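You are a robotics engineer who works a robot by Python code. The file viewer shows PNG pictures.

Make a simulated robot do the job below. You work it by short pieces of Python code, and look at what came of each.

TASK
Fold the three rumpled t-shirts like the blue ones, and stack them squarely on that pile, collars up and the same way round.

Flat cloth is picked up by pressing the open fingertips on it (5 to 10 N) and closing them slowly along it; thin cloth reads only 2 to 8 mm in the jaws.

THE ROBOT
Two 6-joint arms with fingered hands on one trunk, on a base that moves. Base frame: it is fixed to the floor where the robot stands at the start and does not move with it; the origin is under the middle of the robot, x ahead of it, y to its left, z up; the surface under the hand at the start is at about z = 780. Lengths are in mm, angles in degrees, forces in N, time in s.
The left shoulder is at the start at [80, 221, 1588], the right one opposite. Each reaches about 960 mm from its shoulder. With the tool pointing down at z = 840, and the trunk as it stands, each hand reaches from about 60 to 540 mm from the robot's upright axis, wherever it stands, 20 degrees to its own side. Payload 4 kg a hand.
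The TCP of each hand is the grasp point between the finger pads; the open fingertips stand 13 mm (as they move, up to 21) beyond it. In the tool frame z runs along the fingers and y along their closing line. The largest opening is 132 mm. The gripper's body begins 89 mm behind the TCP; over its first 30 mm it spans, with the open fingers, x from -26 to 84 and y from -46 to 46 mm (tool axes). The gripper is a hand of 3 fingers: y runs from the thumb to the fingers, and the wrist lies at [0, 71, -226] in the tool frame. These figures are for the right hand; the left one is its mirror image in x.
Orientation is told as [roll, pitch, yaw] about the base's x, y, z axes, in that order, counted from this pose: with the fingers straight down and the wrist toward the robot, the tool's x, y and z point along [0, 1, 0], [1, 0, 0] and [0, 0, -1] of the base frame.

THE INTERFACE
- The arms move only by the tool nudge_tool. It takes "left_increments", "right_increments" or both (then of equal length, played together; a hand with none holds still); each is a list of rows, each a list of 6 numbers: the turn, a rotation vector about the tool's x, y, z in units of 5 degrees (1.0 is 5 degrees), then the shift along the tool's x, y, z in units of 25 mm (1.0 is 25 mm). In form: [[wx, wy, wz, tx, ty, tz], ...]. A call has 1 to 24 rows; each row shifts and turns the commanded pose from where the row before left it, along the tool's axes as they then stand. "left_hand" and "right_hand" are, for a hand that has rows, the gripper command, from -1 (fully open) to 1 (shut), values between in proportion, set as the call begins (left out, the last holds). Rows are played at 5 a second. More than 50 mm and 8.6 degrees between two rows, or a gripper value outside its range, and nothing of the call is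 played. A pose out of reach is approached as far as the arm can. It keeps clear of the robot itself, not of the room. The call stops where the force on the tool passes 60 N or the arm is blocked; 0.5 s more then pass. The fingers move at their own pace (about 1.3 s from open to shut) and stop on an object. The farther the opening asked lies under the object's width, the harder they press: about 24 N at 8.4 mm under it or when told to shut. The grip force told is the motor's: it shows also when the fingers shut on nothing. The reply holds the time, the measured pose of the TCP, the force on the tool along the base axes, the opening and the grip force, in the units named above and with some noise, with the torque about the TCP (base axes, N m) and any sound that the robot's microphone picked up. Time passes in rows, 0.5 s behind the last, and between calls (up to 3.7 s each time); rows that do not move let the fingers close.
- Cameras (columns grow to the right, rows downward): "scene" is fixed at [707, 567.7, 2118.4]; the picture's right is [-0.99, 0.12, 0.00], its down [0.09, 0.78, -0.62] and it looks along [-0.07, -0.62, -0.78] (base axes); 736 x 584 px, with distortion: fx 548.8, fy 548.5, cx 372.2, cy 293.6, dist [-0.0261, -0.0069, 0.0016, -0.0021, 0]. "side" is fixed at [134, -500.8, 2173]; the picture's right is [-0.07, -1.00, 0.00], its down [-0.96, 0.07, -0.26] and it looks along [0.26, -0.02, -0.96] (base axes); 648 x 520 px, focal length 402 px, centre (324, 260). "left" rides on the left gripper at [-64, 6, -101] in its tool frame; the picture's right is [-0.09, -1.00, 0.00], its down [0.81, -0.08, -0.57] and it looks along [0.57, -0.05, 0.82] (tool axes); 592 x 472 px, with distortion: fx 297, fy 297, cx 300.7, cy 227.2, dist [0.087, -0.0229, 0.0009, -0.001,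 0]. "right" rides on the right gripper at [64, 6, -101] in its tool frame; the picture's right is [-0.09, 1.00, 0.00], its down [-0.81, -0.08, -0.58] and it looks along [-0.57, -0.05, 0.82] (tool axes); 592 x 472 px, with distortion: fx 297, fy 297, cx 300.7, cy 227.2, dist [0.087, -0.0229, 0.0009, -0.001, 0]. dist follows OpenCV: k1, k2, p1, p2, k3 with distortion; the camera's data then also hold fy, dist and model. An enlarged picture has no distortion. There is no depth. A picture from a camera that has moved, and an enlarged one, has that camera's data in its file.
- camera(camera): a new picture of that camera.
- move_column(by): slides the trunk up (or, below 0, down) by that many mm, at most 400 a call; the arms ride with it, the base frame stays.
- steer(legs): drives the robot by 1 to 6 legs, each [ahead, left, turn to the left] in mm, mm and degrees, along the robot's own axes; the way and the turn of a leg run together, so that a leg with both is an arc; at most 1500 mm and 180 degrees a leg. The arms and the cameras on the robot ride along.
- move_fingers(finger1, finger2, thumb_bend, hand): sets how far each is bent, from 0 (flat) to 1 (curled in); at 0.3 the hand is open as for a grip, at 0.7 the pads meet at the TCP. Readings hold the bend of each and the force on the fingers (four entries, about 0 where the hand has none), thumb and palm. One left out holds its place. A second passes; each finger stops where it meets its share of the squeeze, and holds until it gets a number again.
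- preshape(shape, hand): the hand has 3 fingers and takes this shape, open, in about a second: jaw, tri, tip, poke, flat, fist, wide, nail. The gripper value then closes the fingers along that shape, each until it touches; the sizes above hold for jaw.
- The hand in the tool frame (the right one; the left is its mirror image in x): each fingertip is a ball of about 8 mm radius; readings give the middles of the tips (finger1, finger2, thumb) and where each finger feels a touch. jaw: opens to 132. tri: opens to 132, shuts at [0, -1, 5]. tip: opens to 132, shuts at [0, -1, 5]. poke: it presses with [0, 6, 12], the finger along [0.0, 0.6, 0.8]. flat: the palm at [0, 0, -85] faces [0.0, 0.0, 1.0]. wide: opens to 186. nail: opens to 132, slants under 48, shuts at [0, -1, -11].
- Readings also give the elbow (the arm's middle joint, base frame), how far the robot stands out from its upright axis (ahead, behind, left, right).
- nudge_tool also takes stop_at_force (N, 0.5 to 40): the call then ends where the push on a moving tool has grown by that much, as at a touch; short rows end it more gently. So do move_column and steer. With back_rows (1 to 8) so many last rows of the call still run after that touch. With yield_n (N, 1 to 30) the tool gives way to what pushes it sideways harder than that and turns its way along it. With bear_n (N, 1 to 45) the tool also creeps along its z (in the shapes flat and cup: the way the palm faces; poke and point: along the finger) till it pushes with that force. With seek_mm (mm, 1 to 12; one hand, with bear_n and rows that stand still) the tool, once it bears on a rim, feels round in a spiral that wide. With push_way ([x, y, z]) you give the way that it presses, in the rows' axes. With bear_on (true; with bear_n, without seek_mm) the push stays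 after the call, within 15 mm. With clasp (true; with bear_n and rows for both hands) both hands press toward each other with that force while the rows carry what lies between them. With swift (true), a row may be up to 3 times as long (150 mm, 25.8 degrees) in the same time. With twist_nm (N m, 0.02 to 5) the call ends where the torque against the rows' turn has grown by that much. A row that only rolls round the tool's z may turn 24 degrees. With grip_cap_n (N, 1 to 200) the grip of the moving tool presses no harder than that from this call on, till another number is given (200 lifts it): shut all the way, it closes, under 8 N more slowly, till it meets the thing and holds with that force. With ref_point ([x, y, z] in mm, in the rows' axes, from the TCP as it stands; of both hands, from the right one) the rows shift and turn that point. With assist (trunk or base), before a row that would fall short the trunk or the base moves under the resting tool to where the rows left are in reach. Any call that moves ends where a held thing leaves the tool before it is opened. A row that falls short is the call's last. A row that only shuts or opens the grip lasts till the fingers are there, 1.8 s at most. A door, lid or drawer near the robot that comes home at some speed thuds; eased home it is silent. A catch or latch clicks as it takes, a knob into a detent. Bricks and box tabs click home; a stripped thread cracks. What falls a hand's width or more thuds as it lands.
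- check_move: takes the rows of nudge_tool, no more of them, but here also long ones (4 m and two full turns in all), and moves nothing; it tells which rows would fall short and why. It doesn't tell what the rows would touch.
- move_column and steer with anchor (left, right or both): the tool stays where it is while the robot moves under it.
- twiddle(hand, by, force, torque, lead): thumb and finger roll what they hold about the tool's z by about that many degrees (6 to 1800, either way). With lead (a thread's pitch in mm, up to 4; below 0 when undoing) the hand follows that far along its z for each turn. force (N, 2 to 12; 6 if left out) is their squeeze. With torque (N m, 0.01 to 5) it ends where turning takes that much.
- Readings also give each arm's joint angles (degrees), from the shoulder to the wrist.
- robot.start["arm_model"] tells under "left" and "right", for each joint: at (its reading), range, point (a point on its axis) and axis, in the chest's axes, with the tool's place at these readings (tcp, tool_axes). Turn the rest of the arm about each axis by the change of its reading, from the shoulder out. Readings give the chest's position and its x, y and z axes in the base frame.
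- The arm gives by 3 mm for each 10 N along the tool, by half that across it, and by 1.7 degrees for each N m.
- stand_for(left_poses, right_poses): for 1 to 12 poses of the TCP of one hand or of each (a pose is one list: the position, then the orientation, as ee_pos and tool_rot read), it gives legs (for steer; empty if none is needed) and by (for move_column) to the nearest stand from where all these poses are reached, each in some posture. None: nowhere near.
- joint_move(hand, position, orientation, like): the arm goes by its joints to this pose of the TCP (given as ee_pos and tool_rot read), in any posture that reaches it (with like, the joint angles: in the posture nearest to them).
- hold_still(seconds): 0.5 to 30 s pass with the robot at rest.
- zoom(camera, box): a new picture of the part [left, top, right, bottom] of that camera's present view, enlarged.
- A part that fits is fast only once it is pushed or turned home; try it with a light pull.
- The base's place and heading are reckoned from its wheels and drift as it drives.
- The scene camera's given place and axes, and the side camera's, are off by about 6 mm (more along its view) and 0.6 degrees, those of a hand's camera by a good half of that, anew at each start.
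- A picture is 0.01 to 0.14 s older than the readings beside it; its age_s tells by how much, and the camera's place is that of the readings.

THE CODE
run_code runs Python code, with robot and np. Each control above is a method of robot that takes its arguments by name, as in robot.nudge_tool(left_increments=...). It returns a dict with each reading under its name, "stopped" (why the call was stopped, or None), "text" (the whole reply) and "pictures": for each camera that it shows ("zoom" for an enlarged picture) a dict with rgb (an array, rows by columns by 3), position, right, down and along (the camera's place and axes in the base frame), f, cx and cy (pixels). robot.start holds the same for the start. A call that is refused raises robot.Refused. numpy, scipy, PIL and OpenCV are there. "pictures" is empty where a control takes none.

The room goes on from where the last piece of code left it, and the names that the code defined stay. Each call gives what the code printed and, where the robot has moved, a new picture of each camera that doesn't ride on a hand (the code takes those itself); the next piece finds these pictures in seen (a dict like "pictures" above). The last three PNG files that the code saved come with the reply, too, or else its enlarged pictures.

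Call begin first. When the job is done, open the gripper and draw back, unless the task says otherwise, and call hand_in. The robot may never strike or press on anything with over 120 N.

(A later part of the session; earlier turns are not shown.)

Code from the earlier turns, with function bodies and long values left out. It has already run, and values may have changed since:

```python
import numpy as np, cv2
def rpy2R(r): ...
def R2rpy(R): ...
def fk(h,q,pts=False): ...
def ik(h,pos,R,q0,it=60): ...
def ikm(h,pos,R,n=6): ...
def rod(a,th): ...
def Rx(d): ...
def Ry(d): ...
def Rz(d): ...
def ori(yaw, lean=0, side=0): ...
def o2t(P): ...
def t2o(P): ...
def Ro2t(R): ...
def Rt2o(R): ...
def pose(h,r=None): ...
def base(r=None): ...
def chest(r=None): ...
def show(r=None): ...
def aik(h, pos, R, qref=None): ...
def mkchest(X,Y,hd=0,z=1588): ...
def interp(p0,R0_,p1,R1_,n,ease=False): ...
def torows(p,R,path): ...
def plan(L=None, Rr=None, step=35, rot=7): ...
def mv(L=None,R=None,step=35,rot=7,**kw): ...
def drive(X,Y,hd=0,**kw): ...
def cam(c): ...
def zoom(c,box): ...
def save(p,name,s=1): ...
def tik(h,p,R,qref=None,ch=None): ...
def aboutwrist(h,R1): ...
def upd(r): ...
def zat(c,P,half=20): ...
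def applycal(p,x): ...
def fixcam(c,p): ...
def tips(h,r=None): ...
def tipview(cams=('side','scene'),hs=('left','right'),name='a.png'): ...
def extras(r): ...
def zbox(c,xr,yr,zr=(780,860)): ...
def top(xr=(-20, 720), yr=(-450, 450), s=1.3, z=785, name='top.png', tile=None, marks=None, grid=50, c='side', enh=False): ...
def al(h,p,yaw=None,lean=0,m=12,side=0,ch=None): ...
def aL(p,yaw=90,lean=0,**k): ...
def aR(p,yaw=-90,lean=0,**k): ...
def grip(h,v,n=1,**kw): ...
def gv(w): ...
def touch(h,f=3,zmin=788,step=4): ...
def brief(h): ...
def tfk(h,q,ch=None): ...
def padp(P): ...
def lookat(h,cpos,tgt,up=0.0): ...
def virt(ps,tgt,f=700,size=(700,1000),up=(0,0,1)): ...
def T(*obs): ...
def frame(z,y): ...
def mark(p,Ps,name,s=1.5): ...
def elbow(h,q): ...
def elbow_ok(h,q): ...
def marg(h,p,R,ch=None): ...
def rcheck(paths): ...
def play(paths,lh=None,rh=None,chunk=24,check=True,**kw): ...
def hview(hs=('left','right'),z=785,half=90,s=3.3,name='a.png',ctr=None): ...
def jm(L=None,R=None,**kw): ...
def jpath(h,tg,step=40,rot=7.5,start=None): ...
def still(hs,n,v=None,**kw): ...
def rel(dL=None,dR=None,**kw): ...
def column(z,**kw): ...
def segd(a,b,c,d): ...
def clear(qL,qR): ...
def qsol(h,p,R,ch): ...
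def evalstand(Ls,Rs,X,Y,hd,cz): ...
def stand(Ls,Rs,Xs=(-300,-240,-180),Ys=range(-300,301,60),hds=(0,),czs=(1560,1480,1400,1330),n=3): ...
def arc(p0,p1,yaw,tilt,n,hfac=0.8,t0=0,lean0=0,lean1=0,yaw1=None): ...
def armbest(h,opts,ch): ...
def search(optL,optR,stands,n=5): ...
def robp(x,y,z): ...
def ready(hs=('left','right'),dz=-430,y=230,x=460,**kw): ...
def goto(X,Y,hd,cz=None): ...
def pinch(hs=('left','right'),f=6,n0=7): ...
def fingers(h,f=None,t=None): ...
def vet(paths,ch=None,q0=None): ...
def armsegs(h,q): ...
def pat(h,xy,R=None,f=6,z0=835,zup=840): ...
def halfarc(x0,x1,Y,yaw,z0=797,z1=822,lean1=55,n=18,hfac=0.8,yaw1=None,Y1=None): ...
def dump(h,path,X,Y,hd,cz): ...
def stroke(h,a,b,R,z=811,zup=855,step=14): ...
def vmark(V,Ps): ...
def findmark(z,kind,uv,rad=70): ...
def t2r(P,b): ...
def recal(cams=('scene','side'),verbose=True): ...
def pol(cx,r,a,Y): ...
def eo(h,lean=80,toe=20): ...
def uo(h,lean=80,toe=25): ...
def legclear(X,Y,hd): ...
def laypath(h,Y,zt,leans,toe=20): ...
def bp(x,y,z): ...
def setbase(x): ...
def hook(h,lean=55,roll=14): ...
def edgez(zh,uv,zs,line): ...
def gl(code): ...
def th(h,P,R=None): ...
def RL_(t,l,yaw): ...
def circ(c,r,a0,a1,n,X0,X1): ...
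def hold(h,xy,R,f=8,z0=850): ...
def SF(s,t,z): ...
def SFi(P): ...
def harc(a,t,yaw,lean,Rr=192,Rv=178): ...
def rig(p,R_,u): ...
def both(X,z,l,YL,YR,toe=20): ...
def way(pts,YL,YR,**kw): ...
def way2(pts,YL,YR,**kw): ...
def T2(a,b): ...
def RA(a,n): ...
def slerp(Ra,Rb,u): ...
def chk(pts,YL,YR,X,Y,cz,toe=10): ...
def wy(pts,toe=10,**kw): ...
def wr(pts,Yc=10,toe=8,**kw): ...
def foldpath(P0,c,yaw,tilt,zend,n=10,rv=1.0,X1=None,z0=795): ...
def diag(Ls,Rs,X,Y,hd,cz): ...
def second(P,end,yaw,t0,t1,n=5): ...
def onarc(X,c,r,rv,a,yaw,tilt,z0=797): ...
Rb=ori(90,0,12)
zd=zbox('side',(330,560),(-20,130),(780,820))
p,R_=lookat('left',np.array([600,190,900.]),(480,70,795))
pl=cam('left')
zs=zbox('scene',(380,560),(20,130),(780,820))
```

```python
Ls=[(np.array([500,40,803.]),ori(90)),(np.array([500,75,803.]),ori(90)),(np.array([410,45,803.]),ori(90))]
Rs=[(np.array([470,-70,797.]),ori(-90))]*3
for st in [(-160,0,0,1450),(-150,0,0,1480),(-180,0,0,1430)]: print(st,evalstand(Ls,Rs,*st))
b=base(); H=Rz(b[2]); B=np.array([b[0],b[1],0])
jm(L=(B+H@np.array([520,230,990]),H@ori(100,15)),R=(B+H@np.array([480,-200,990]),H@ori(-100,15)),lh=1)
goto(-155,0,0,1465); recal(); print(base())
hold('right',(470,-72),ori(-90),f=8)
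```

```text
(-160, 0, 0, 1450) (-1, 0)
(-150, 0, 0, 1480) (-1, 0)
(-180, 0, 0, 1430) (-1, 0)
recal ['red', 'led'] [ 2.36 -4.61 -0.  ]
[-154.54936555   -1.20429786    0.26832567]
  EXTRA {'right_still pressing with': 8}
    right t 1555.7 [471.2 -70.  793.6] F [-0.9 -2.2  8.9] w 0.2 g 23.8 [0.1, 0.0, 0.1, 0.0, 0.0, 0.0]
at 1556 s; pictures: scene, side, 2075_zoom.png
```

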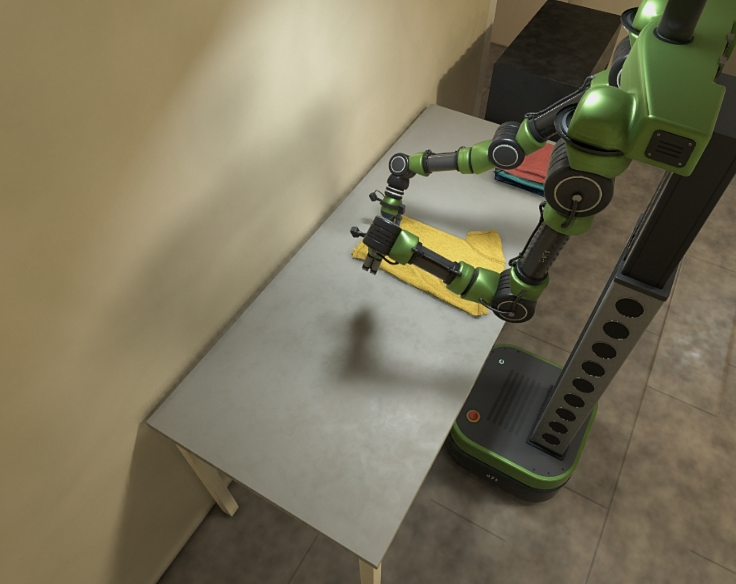

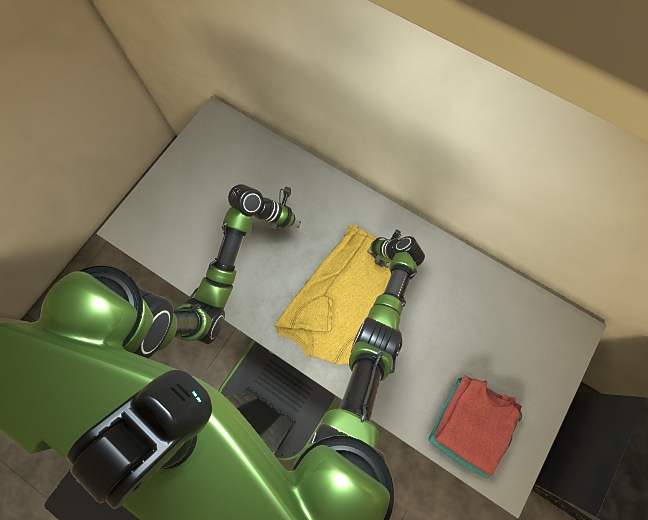

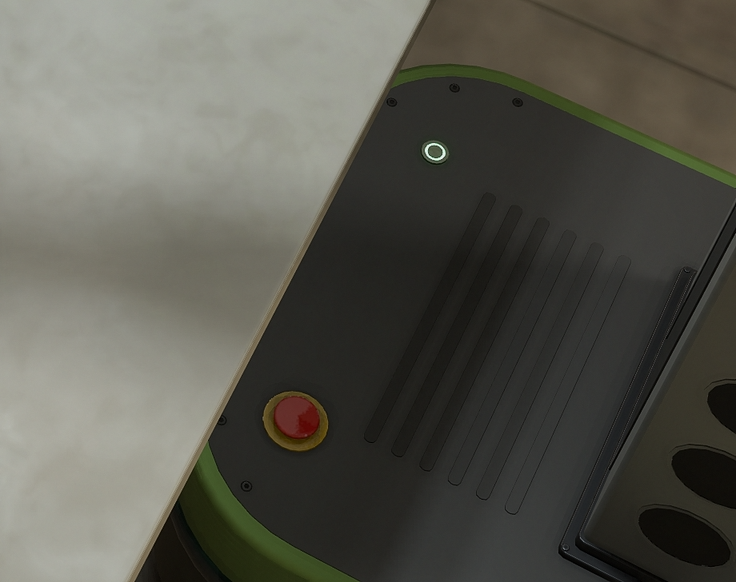

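```python
Rb=ori(95,14,-6)
b=base(); diag([(np.array([498,42,801.]),Rb),(np.array([498,72,801.]),Rb)],[],b[0],b[1],b[2],1465)
jm(L=((490,50,880),Rb))
mv(L=[((496,42,835),Rb),((496,42,815),Rb)],step=14)
touch('left',1.5,zmin=794,step=3); brief('left')
zl=pose('left')[0][2]
mv(L=[((496,68,zl),Rb)],step=4); brief('left')
mv(L=[((496,72,zl+25),Rb),((470,180,900),Rb)],step=20)
zd=zbox('side',(330,560),(-20,130),(780,820)); save(zd,'a.png',1.3)
top((20,660),(-300,320),1.5,792,'b.png')
```

```text
left [498.  42. 801.] [-10.  27.   0.  46.  51. -59.  76.] 44.4
left [498.  72. 801.] [ -6.  26.   0.  48.  51. -62.  75.] 46.0
  EXTRA {'right_still pressing with': 8}
  EXTRA {'right_still pressing with': 8}
  EXTRA {'right_still pressing with': 8}
    left t 1562.4 [497.3  42.  798.7] F [-1.4  0.2  1.9] w 0.0 g 23.3 [0.0, 0.0, 0.0, 0.0, 0.0, 0.1]
  EXTRA {'right_still pressing with': 8}
    left t 1564.4 [496.4  68.8 799.3] F [-0.8  0.1  1.1] w 0.0 g 24.1 [0.0, 0.0, 0.1, 0.0, 0.0, 0.0]
  EXTRA {'right_still pressing with': 8}
at 1567 s; pictures: scene, side, a.png, b.png
```

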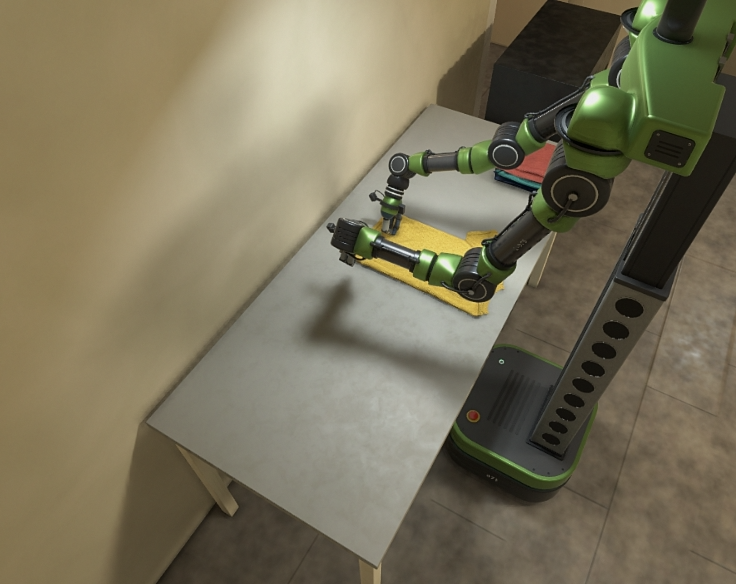

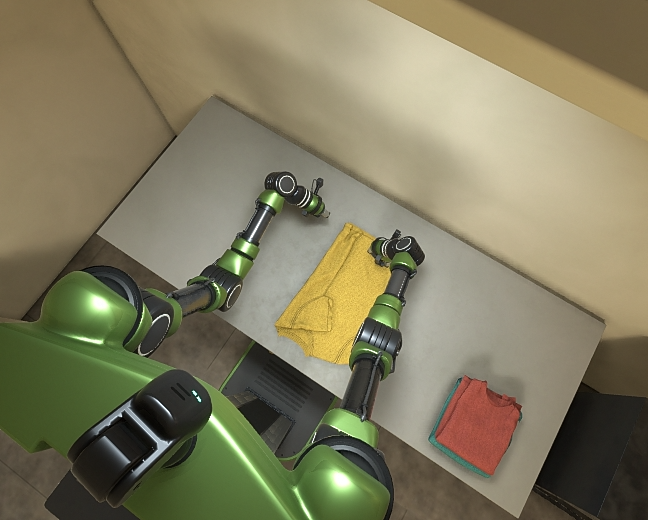

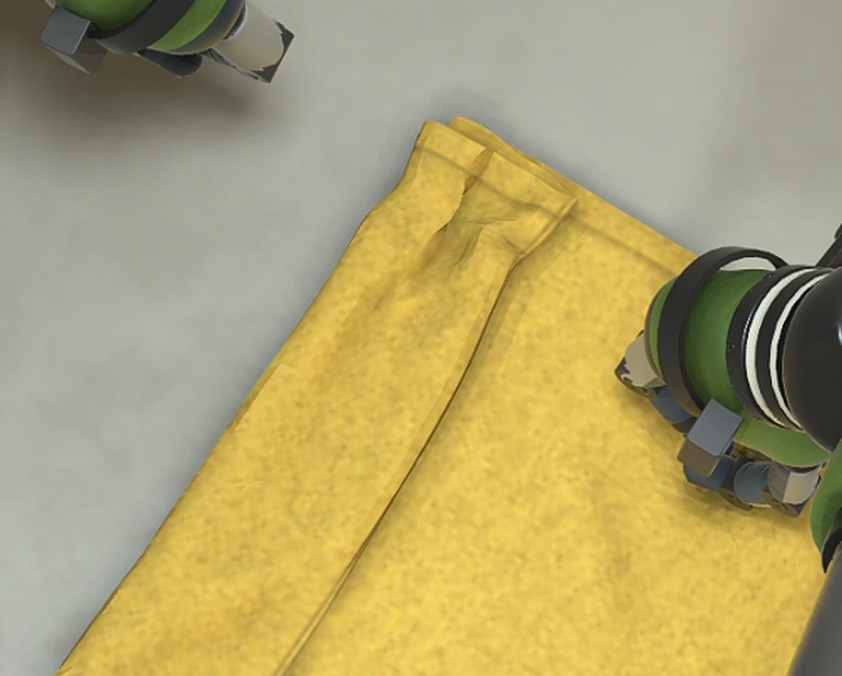

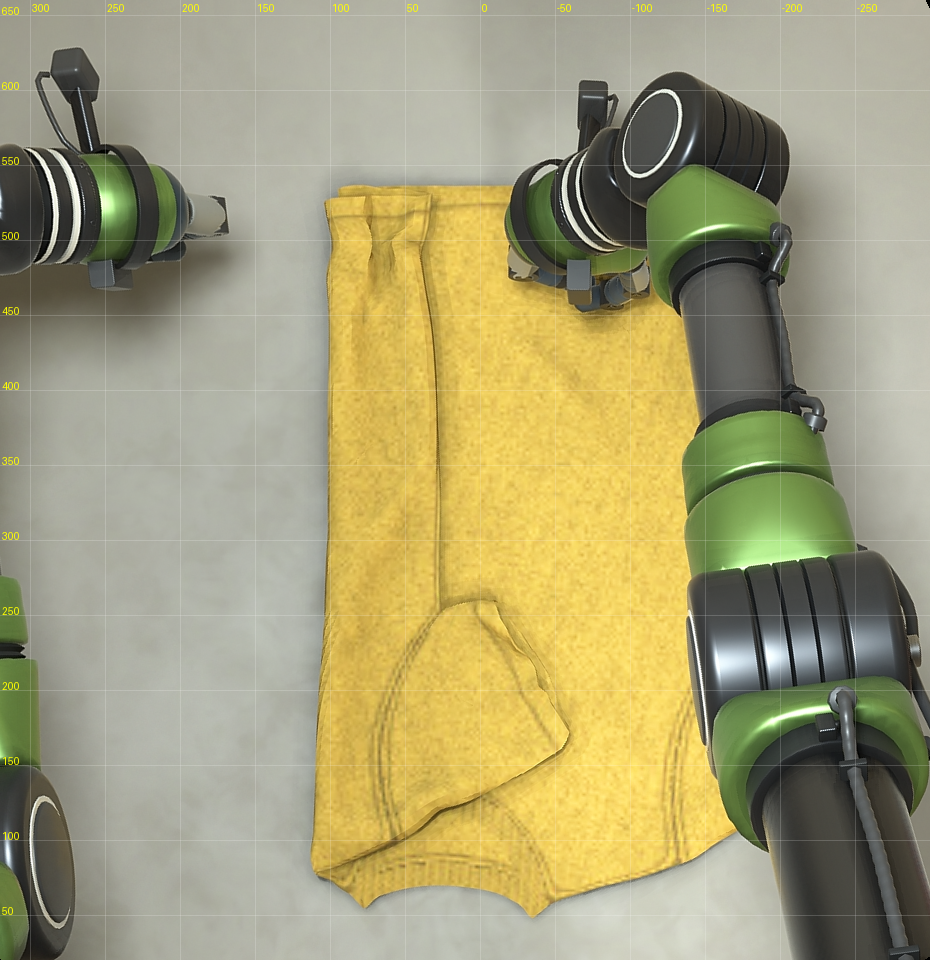

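```python
stroke('left',(508,58),(508,104),Rb,z=804)
mv(L=[((470,180,920),Rb)],R=[((470,-72,830),None),((450,-130,920),ori(-95,10))])
PL=(165,-214); PR=(507,-131)
Lp=foldpath(PL,-97,114,-38,812,rv=0.93); Rp=foldpath(PR,-103,-90,-38,810,rv=1.15)
L0=[(np.array([*PL,795.]),ori(114))]; R0_=[(np.array([*PR,795.]),ori(-90))]
res=[]
for X in (-140,-160):
  for Y in (-170,-200,-230):
    for hd in (35,40,45):
      for cz in (1450,1485,1520):
        m,c=evalstand(L0+Lp[1::2],R0_+Rp[1::2],X,Y,hd,cz)
        if m>0: res.append((round(min(m,c/4),1),round(m,1),round(c),X,Y,hd,cz))
for r_ in sorted(res)[::-1][:6]: print(r_)
top((20,660),(-300,320),1.5,792,'b.png')
```

```text
EXTRA {'right_still pressing with': 8}
  EXTRA {'right_still pressing with': 8}
(np.float64(17.7), np.float64(17.8), 71, -140, -230, 45, 1485)
(np.float64(16.1), np.float64(19.6), 64, -140, -200, 40, 1485)
(np.float64(15.9), np.float64(15.9), 64, -160, -230, 40, 1450)
(np.float64(14.6), np.float64(22.3), 58, -140, -170, 35, 1485)
(np.float64(14.3), np.float64(14.3), 64, -140, -230, 40, 1450)
(np.float64(14.2), np.float64(25.9), 57, -140, -170, 45, 1520)
at 1572 s; pictures: scene, side, b.png
```

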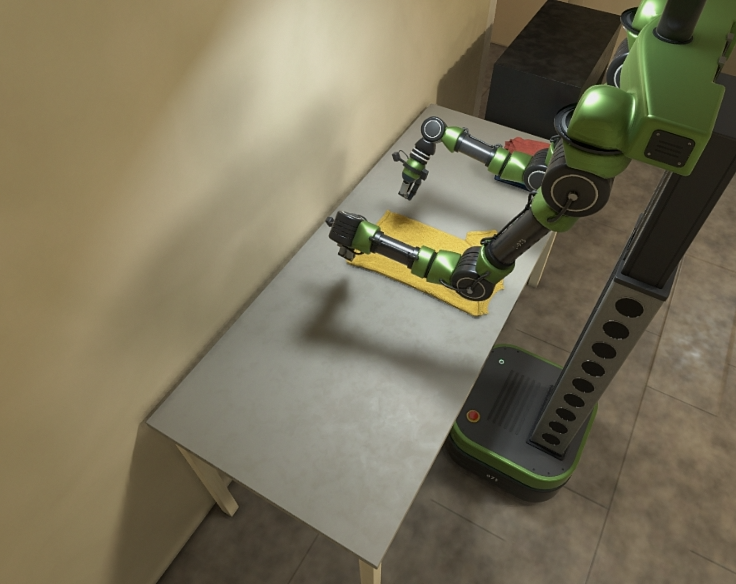

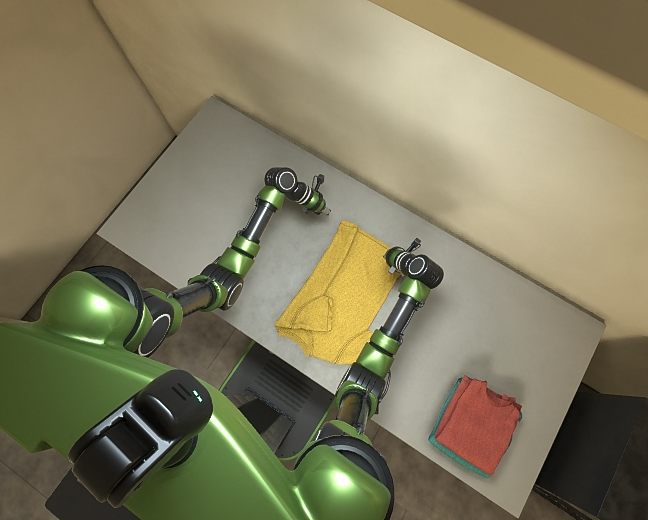

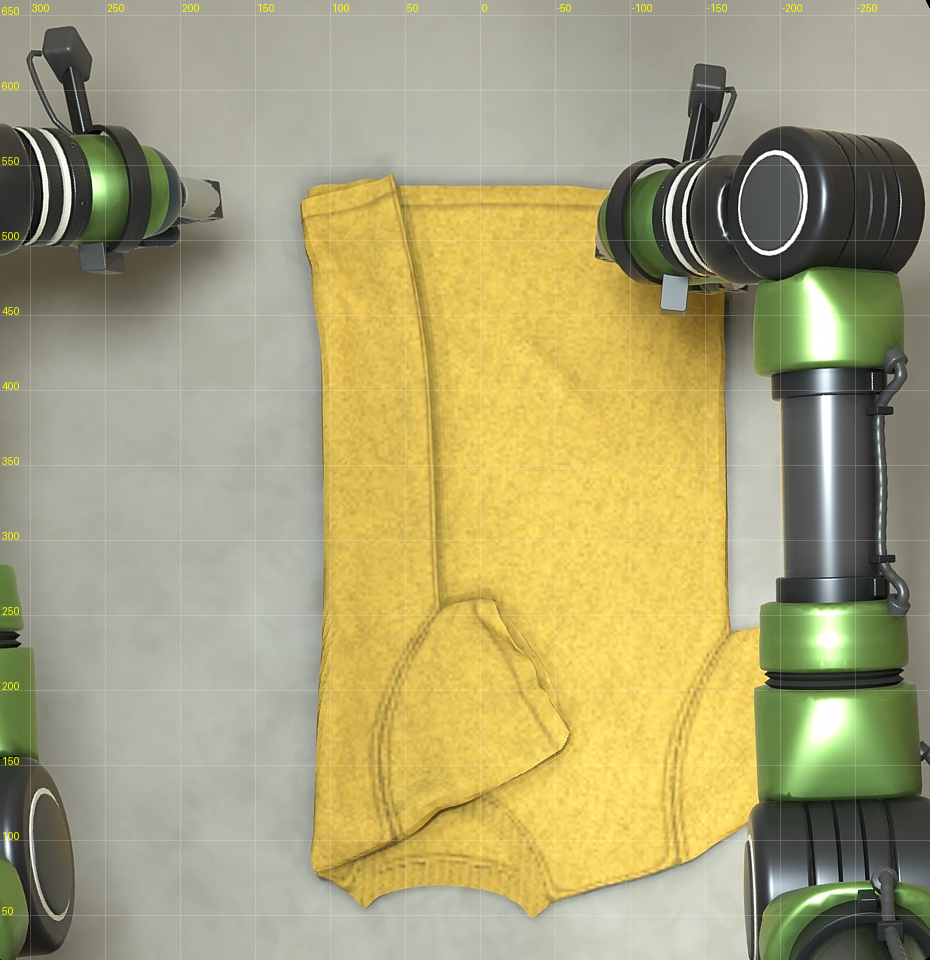

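```python
Rb2=ori(95,14,0)
stroke('left',(512,84),(512,60),Rb2,z=803,step=6)
mv(L=[((470,180,920),Rb)])
top((20,660),(-300,320),1.5,792,'b.png')
```

```text
at 1579 s; pictures: scene, side, b.png
```

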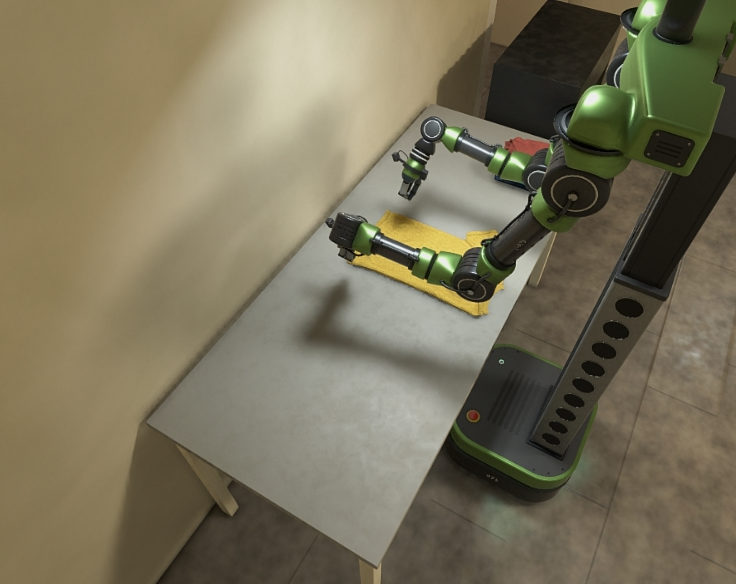

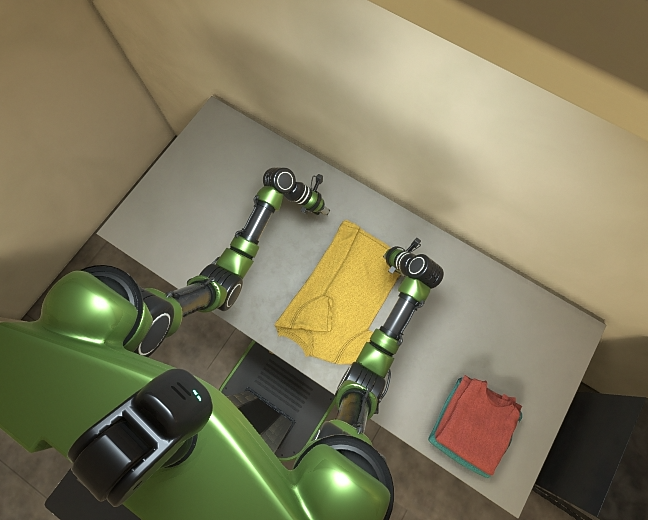

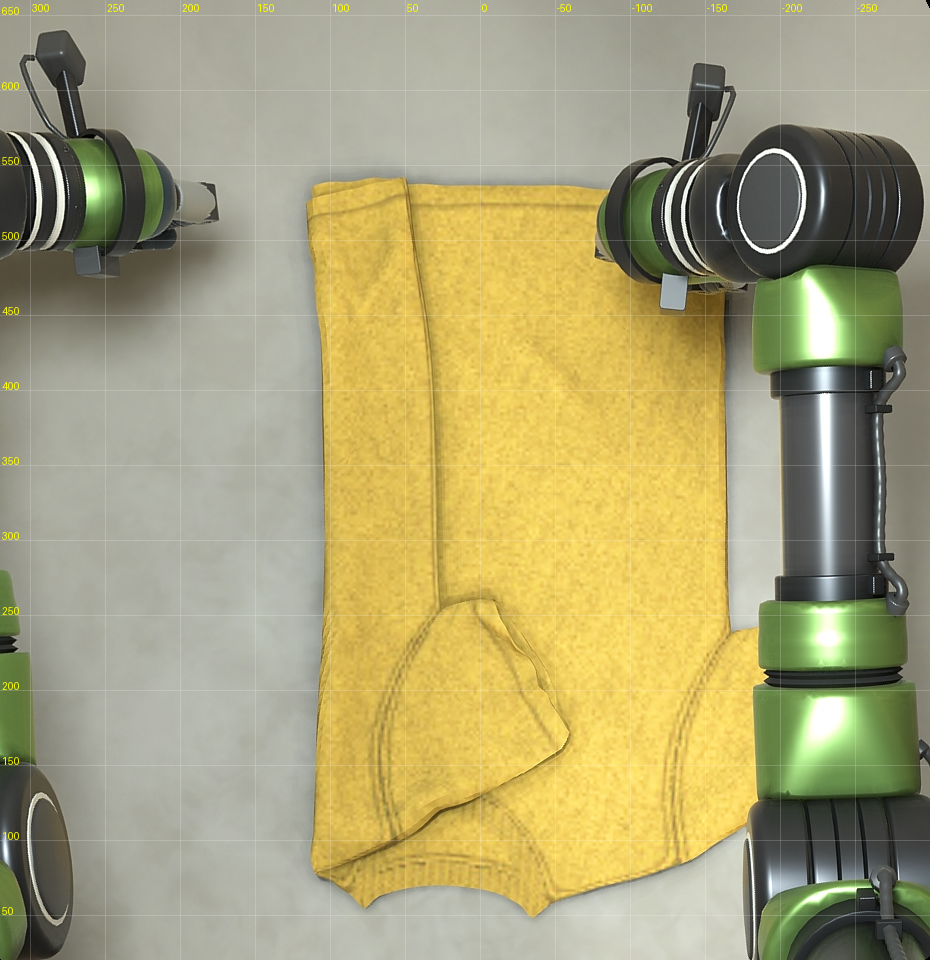

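```python
stroke('left',(505,78),(505,50),Rb2,z=802,step=6)
mv(L=[((470,180,920),Rb)])
b=base(); H=Rz(b[2]); B=np.array([b[0],b[1],0])
jm(L=(B+H@np.array([470,200,1000]),H@ori(100,15)),R=(B+H@np.array([520,-220,1000]),H@ori(-100,15)))
goto(-142,-220,43,1485); recal(); print(base())
top((20,660),(-300,320),1.5,792,'c.png')
jm(L=((*PL,865),ori(114)),R=((*PR,865),ori(-90)),lh=gv(36),rh=gv(36))
hview(z=785,half=90,s=3.6,name='a.png')
tipview(name='b.png')
show()
```

```text
recal ['red', 'red'] [1.89 6.07 0.  ]
[-141.02617858 -219.69685058   43.06832567]
t=1595.2 stopped: None base [-141.  -219.7   43.2] chestz 1482.3
  left [ 163.  -213.1  865. ] rpy [  0.   0. 114.] F [-0.8 -0.6 -0.8] w 36.1 g 0.0 q [-65   2  91  30 -65 130]
  right [ 507.  -130.4  865.2] rpy [ -0.   0. -90.] F [ 0.7  0.7 -0.4] w 35.8 g 0.1 q [ 27  12  80  39 -81 103]
at 1595 s; pictures: scene, side, c.png, a.png, b.png
```

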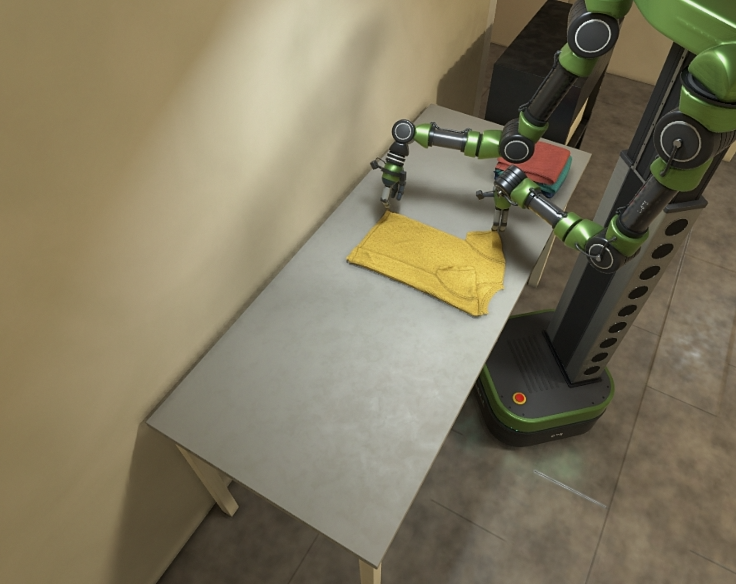

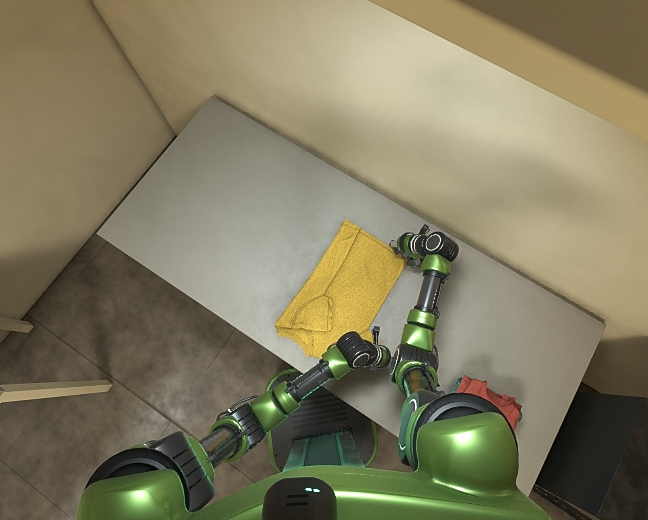

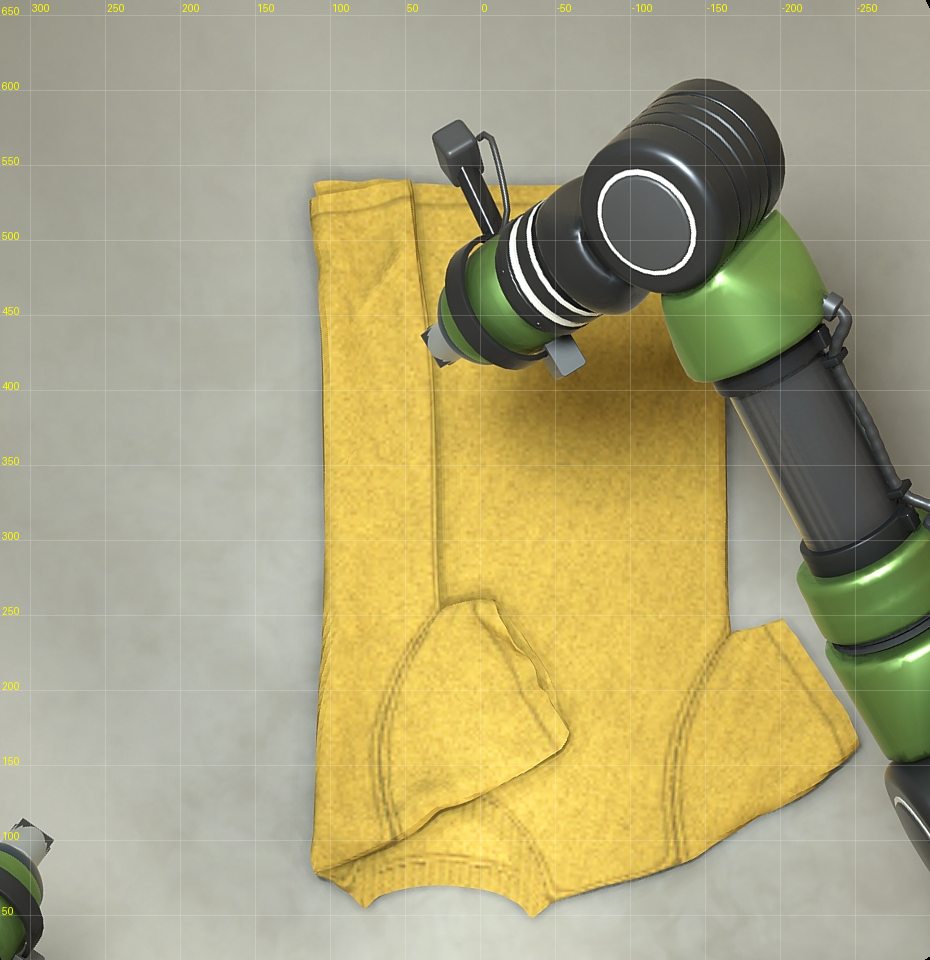

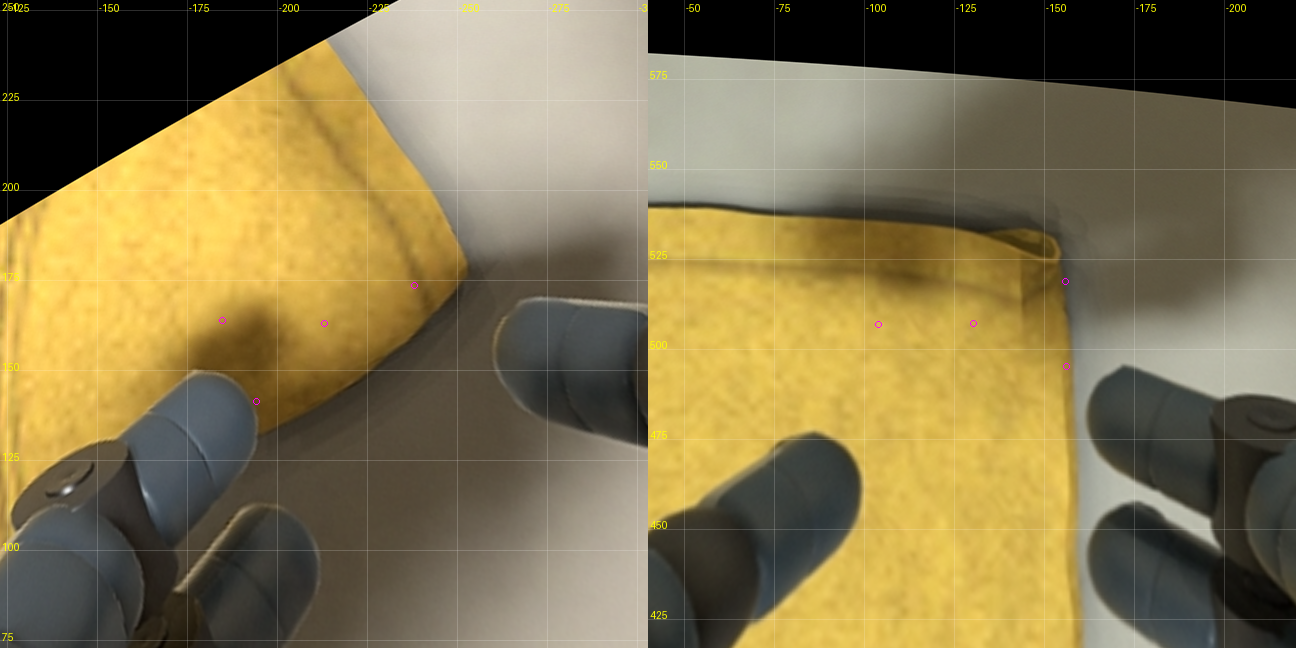

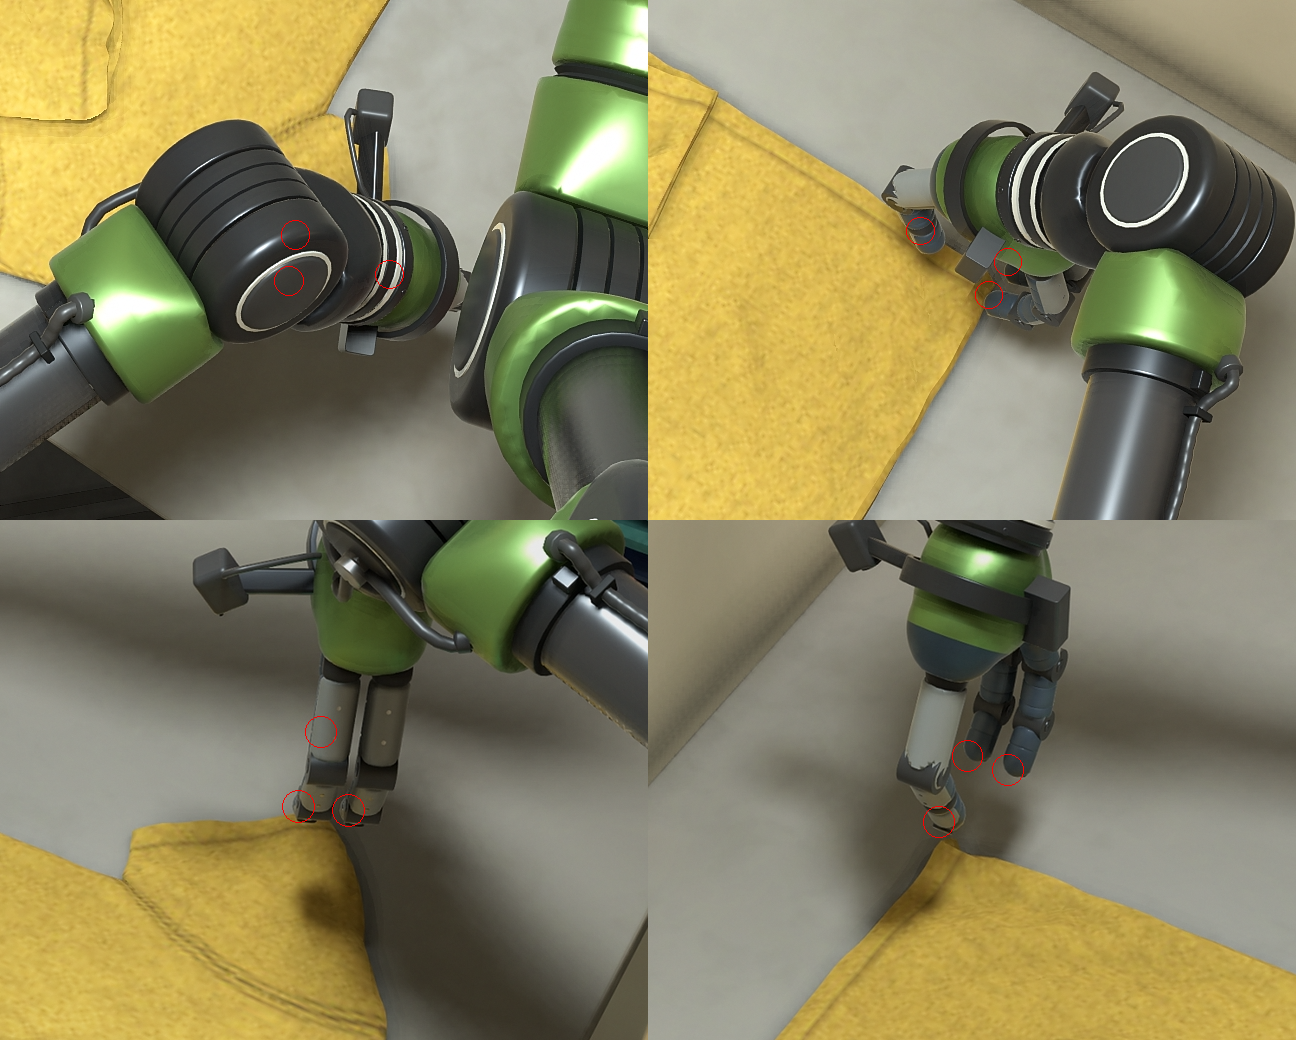

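```python
PL=(173,-213); PR=(506,-126)
mv(L=[((*PL,828),ori(114)),((*PL,804),ori(114))],R=[((*PR,828),ori(-90)),((*PR,804),ori(-90))],step=14)
pinch(('left','right'),6)
Lp=foldpath(PL,-103,114,-38,812,rv=0.9); Rp=foldpath(PR,-96,-90,-38,810,rv=1.1)
mv(L=Lp[:4],R=Rp[:4],step=18)
still(['left','right'],2)
top((20,660),(-300,320),1.5,790,'a.png')
zs=zbox('scene',(50,560),(-200,110),(780,900)); save(zs,'b.png',1.3)
save(np.hstack([cam('left')['rgb'],cam('right')['rgb']]),'c.png',1.2); show()
```

```text
left t 1598.7 [ 173.1 -213.2  796.4] F [-1.1  0.2  6.4] w 35.2 g 0.0 [0.0, 0.0, 0.0, 0.0, 0.0, 0.0]
    right t 1598.7 [ 507.5 -126.5  796.4] F [-0.2 -0.   7.3] w 36.8 g 0.0 [0.1, 0.1, 0.0, 0.1, 0.0, 0.0]
    left t 1600.8 [ 174.4 -212.8  796.8] F [-1.7  2.2  8.7] w 0.0 g 3.6 [0.1, 0.0, 0.0, 0.0, 0.1, 0.1]
    right t 1600.8 [ 506.6 -126.6  796.2] F [-0.4  0.1  8.2] w 0.1 g 0.0 [0.0, 0.1, 0.0, 0.0, 0.1, 0.0]
t=1604.6 stopped: None base [-141.  -219.7   43.2] chestz 1481.7
  left [ 172.2 -137.3  890.6] rpy [  6.  14. 115.] F [0.9 0.5 0.4] w 0.3 g 23.7 q [-45  -1  95  51 -76 113]
  right [ 507.1 -104.7  828.5] rpy [  0. -15. -90.] F [ 0.6 -0.  -0.7] w 0.1 g 24.3 q [ 17  17  68  23 -74 112]
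at 1605 s; pictures: scene, side, a.png, b.png, c.png
```

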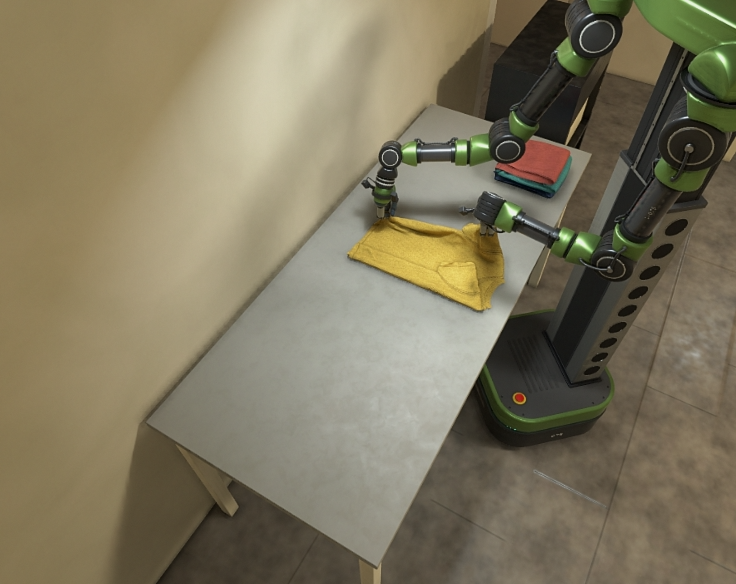

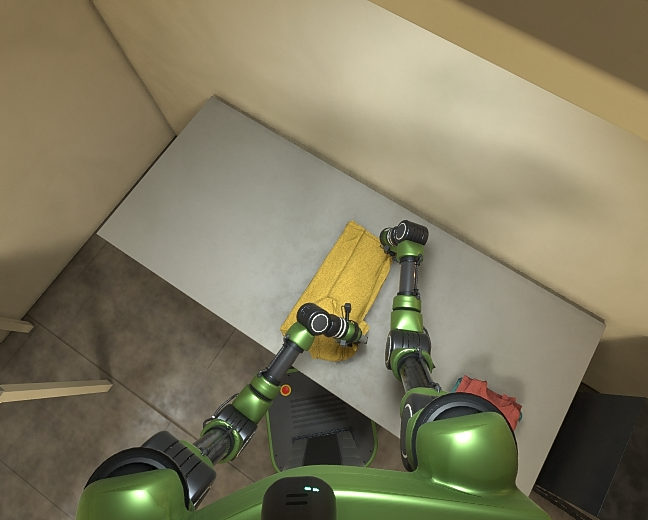

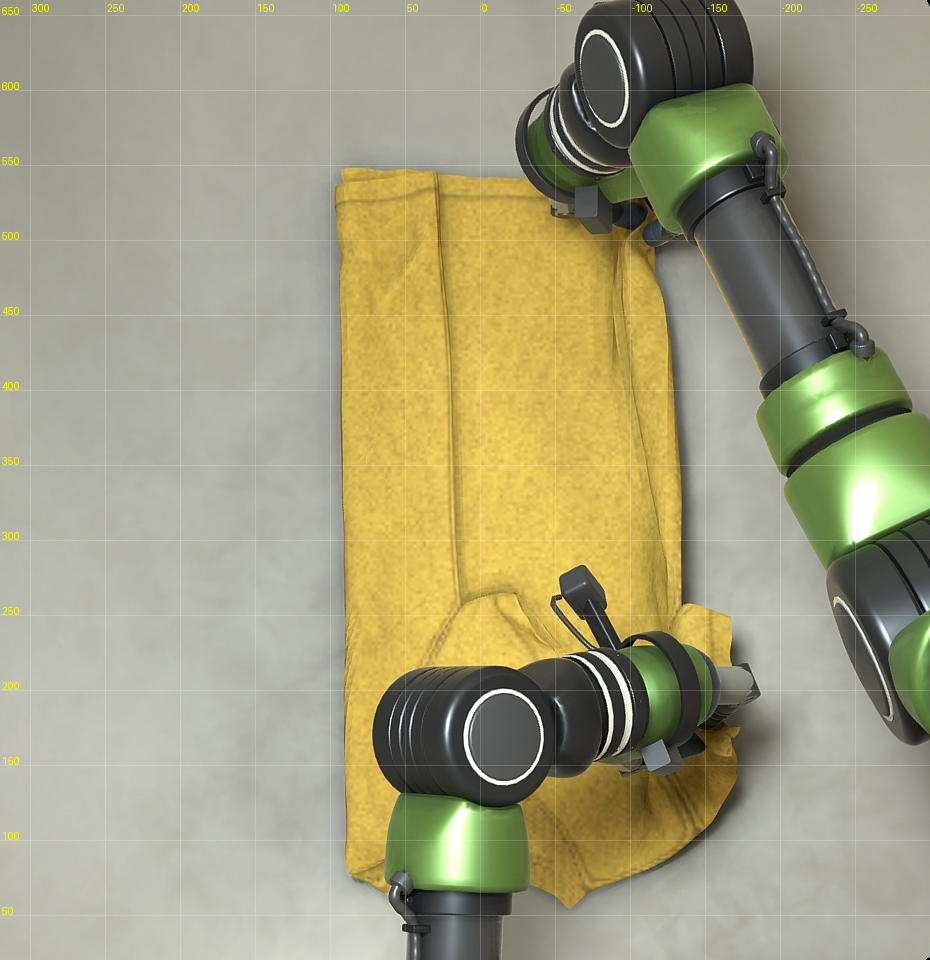

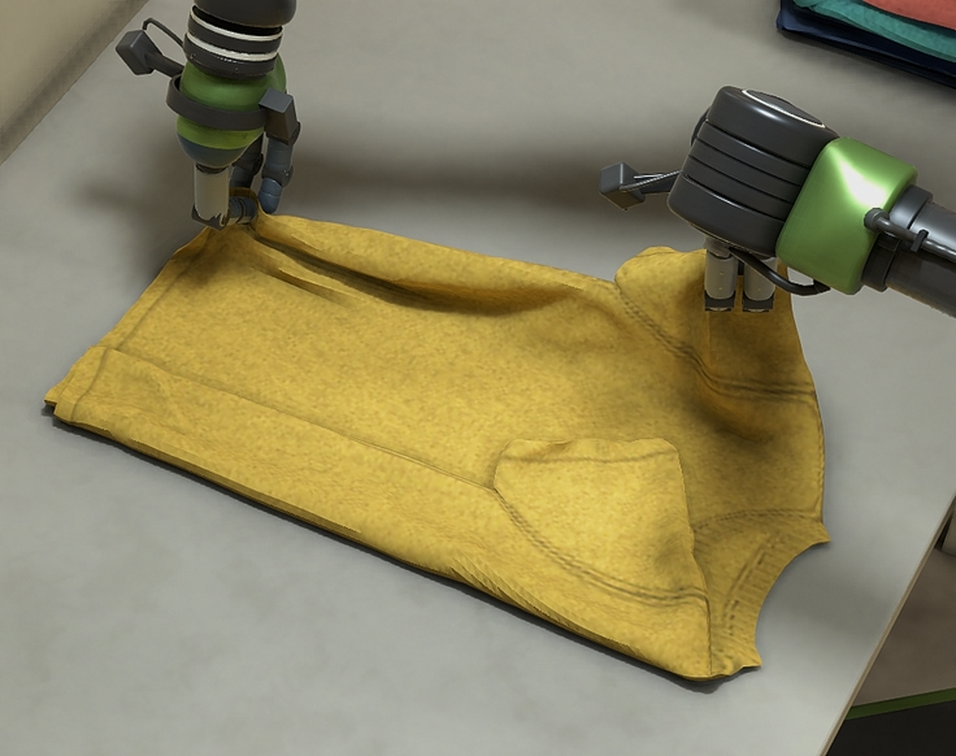

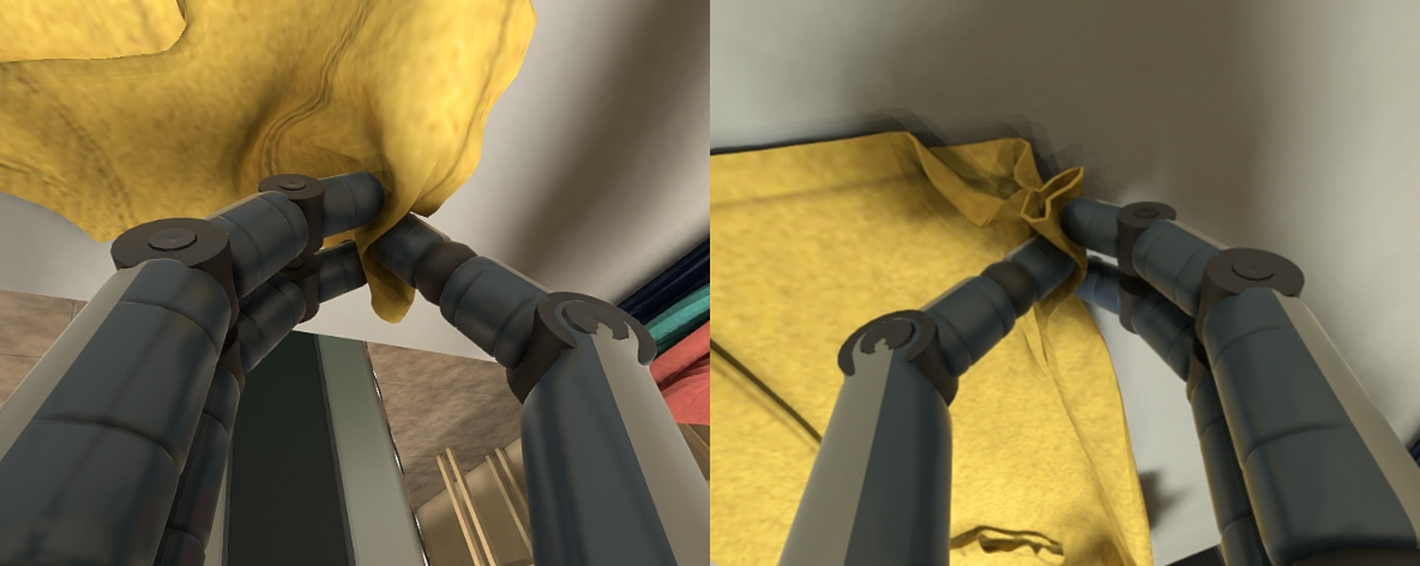

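```python
def onarc2(X,c,r,rv,a,yaw,tilt,z0=797):
    return (np.array([X,c-r*np.cos(np.radians(a)),z0+rv*np.sin(np.radians(a))]),Rx(tilt)@ori(yaw))
As=[90,110,130,150,168]
mv(L=[onarc2(171,-104,112,100,a,114,-38*a/180) for a in As],R=[onarc2(506,-101,26,31,a,-90,-38*a/180,z0=797+8*a/180) for a in As],step=16)
still(['left','right'],2)
top((20,660),(-300,320),1.5,792,'a.png')
zs=zbox('scene',(50,560),(-150,110),(780,840)); save(zs,'b.png',1.3); show()
```

```text
t=1609.4 stopped: None base [-141.  -219.7   43.2] chestz 1482.3
  left [171.6   6.5 818.9] rpy [ 16.  32. 119.] F [-0.2  0.8  0.4] w 0.3 g 23.9 q [-16  12  58  70 -94  81]
  right [504.8 -76.2 810.4] rpy [ -0. -35. -90.] F [ 0.6 -0.   0.1] w 0.1 g 23.6 q [  6  32  40   4 -69 125]
at 1609 s; pictures: scene, side, a.png, b.png
```

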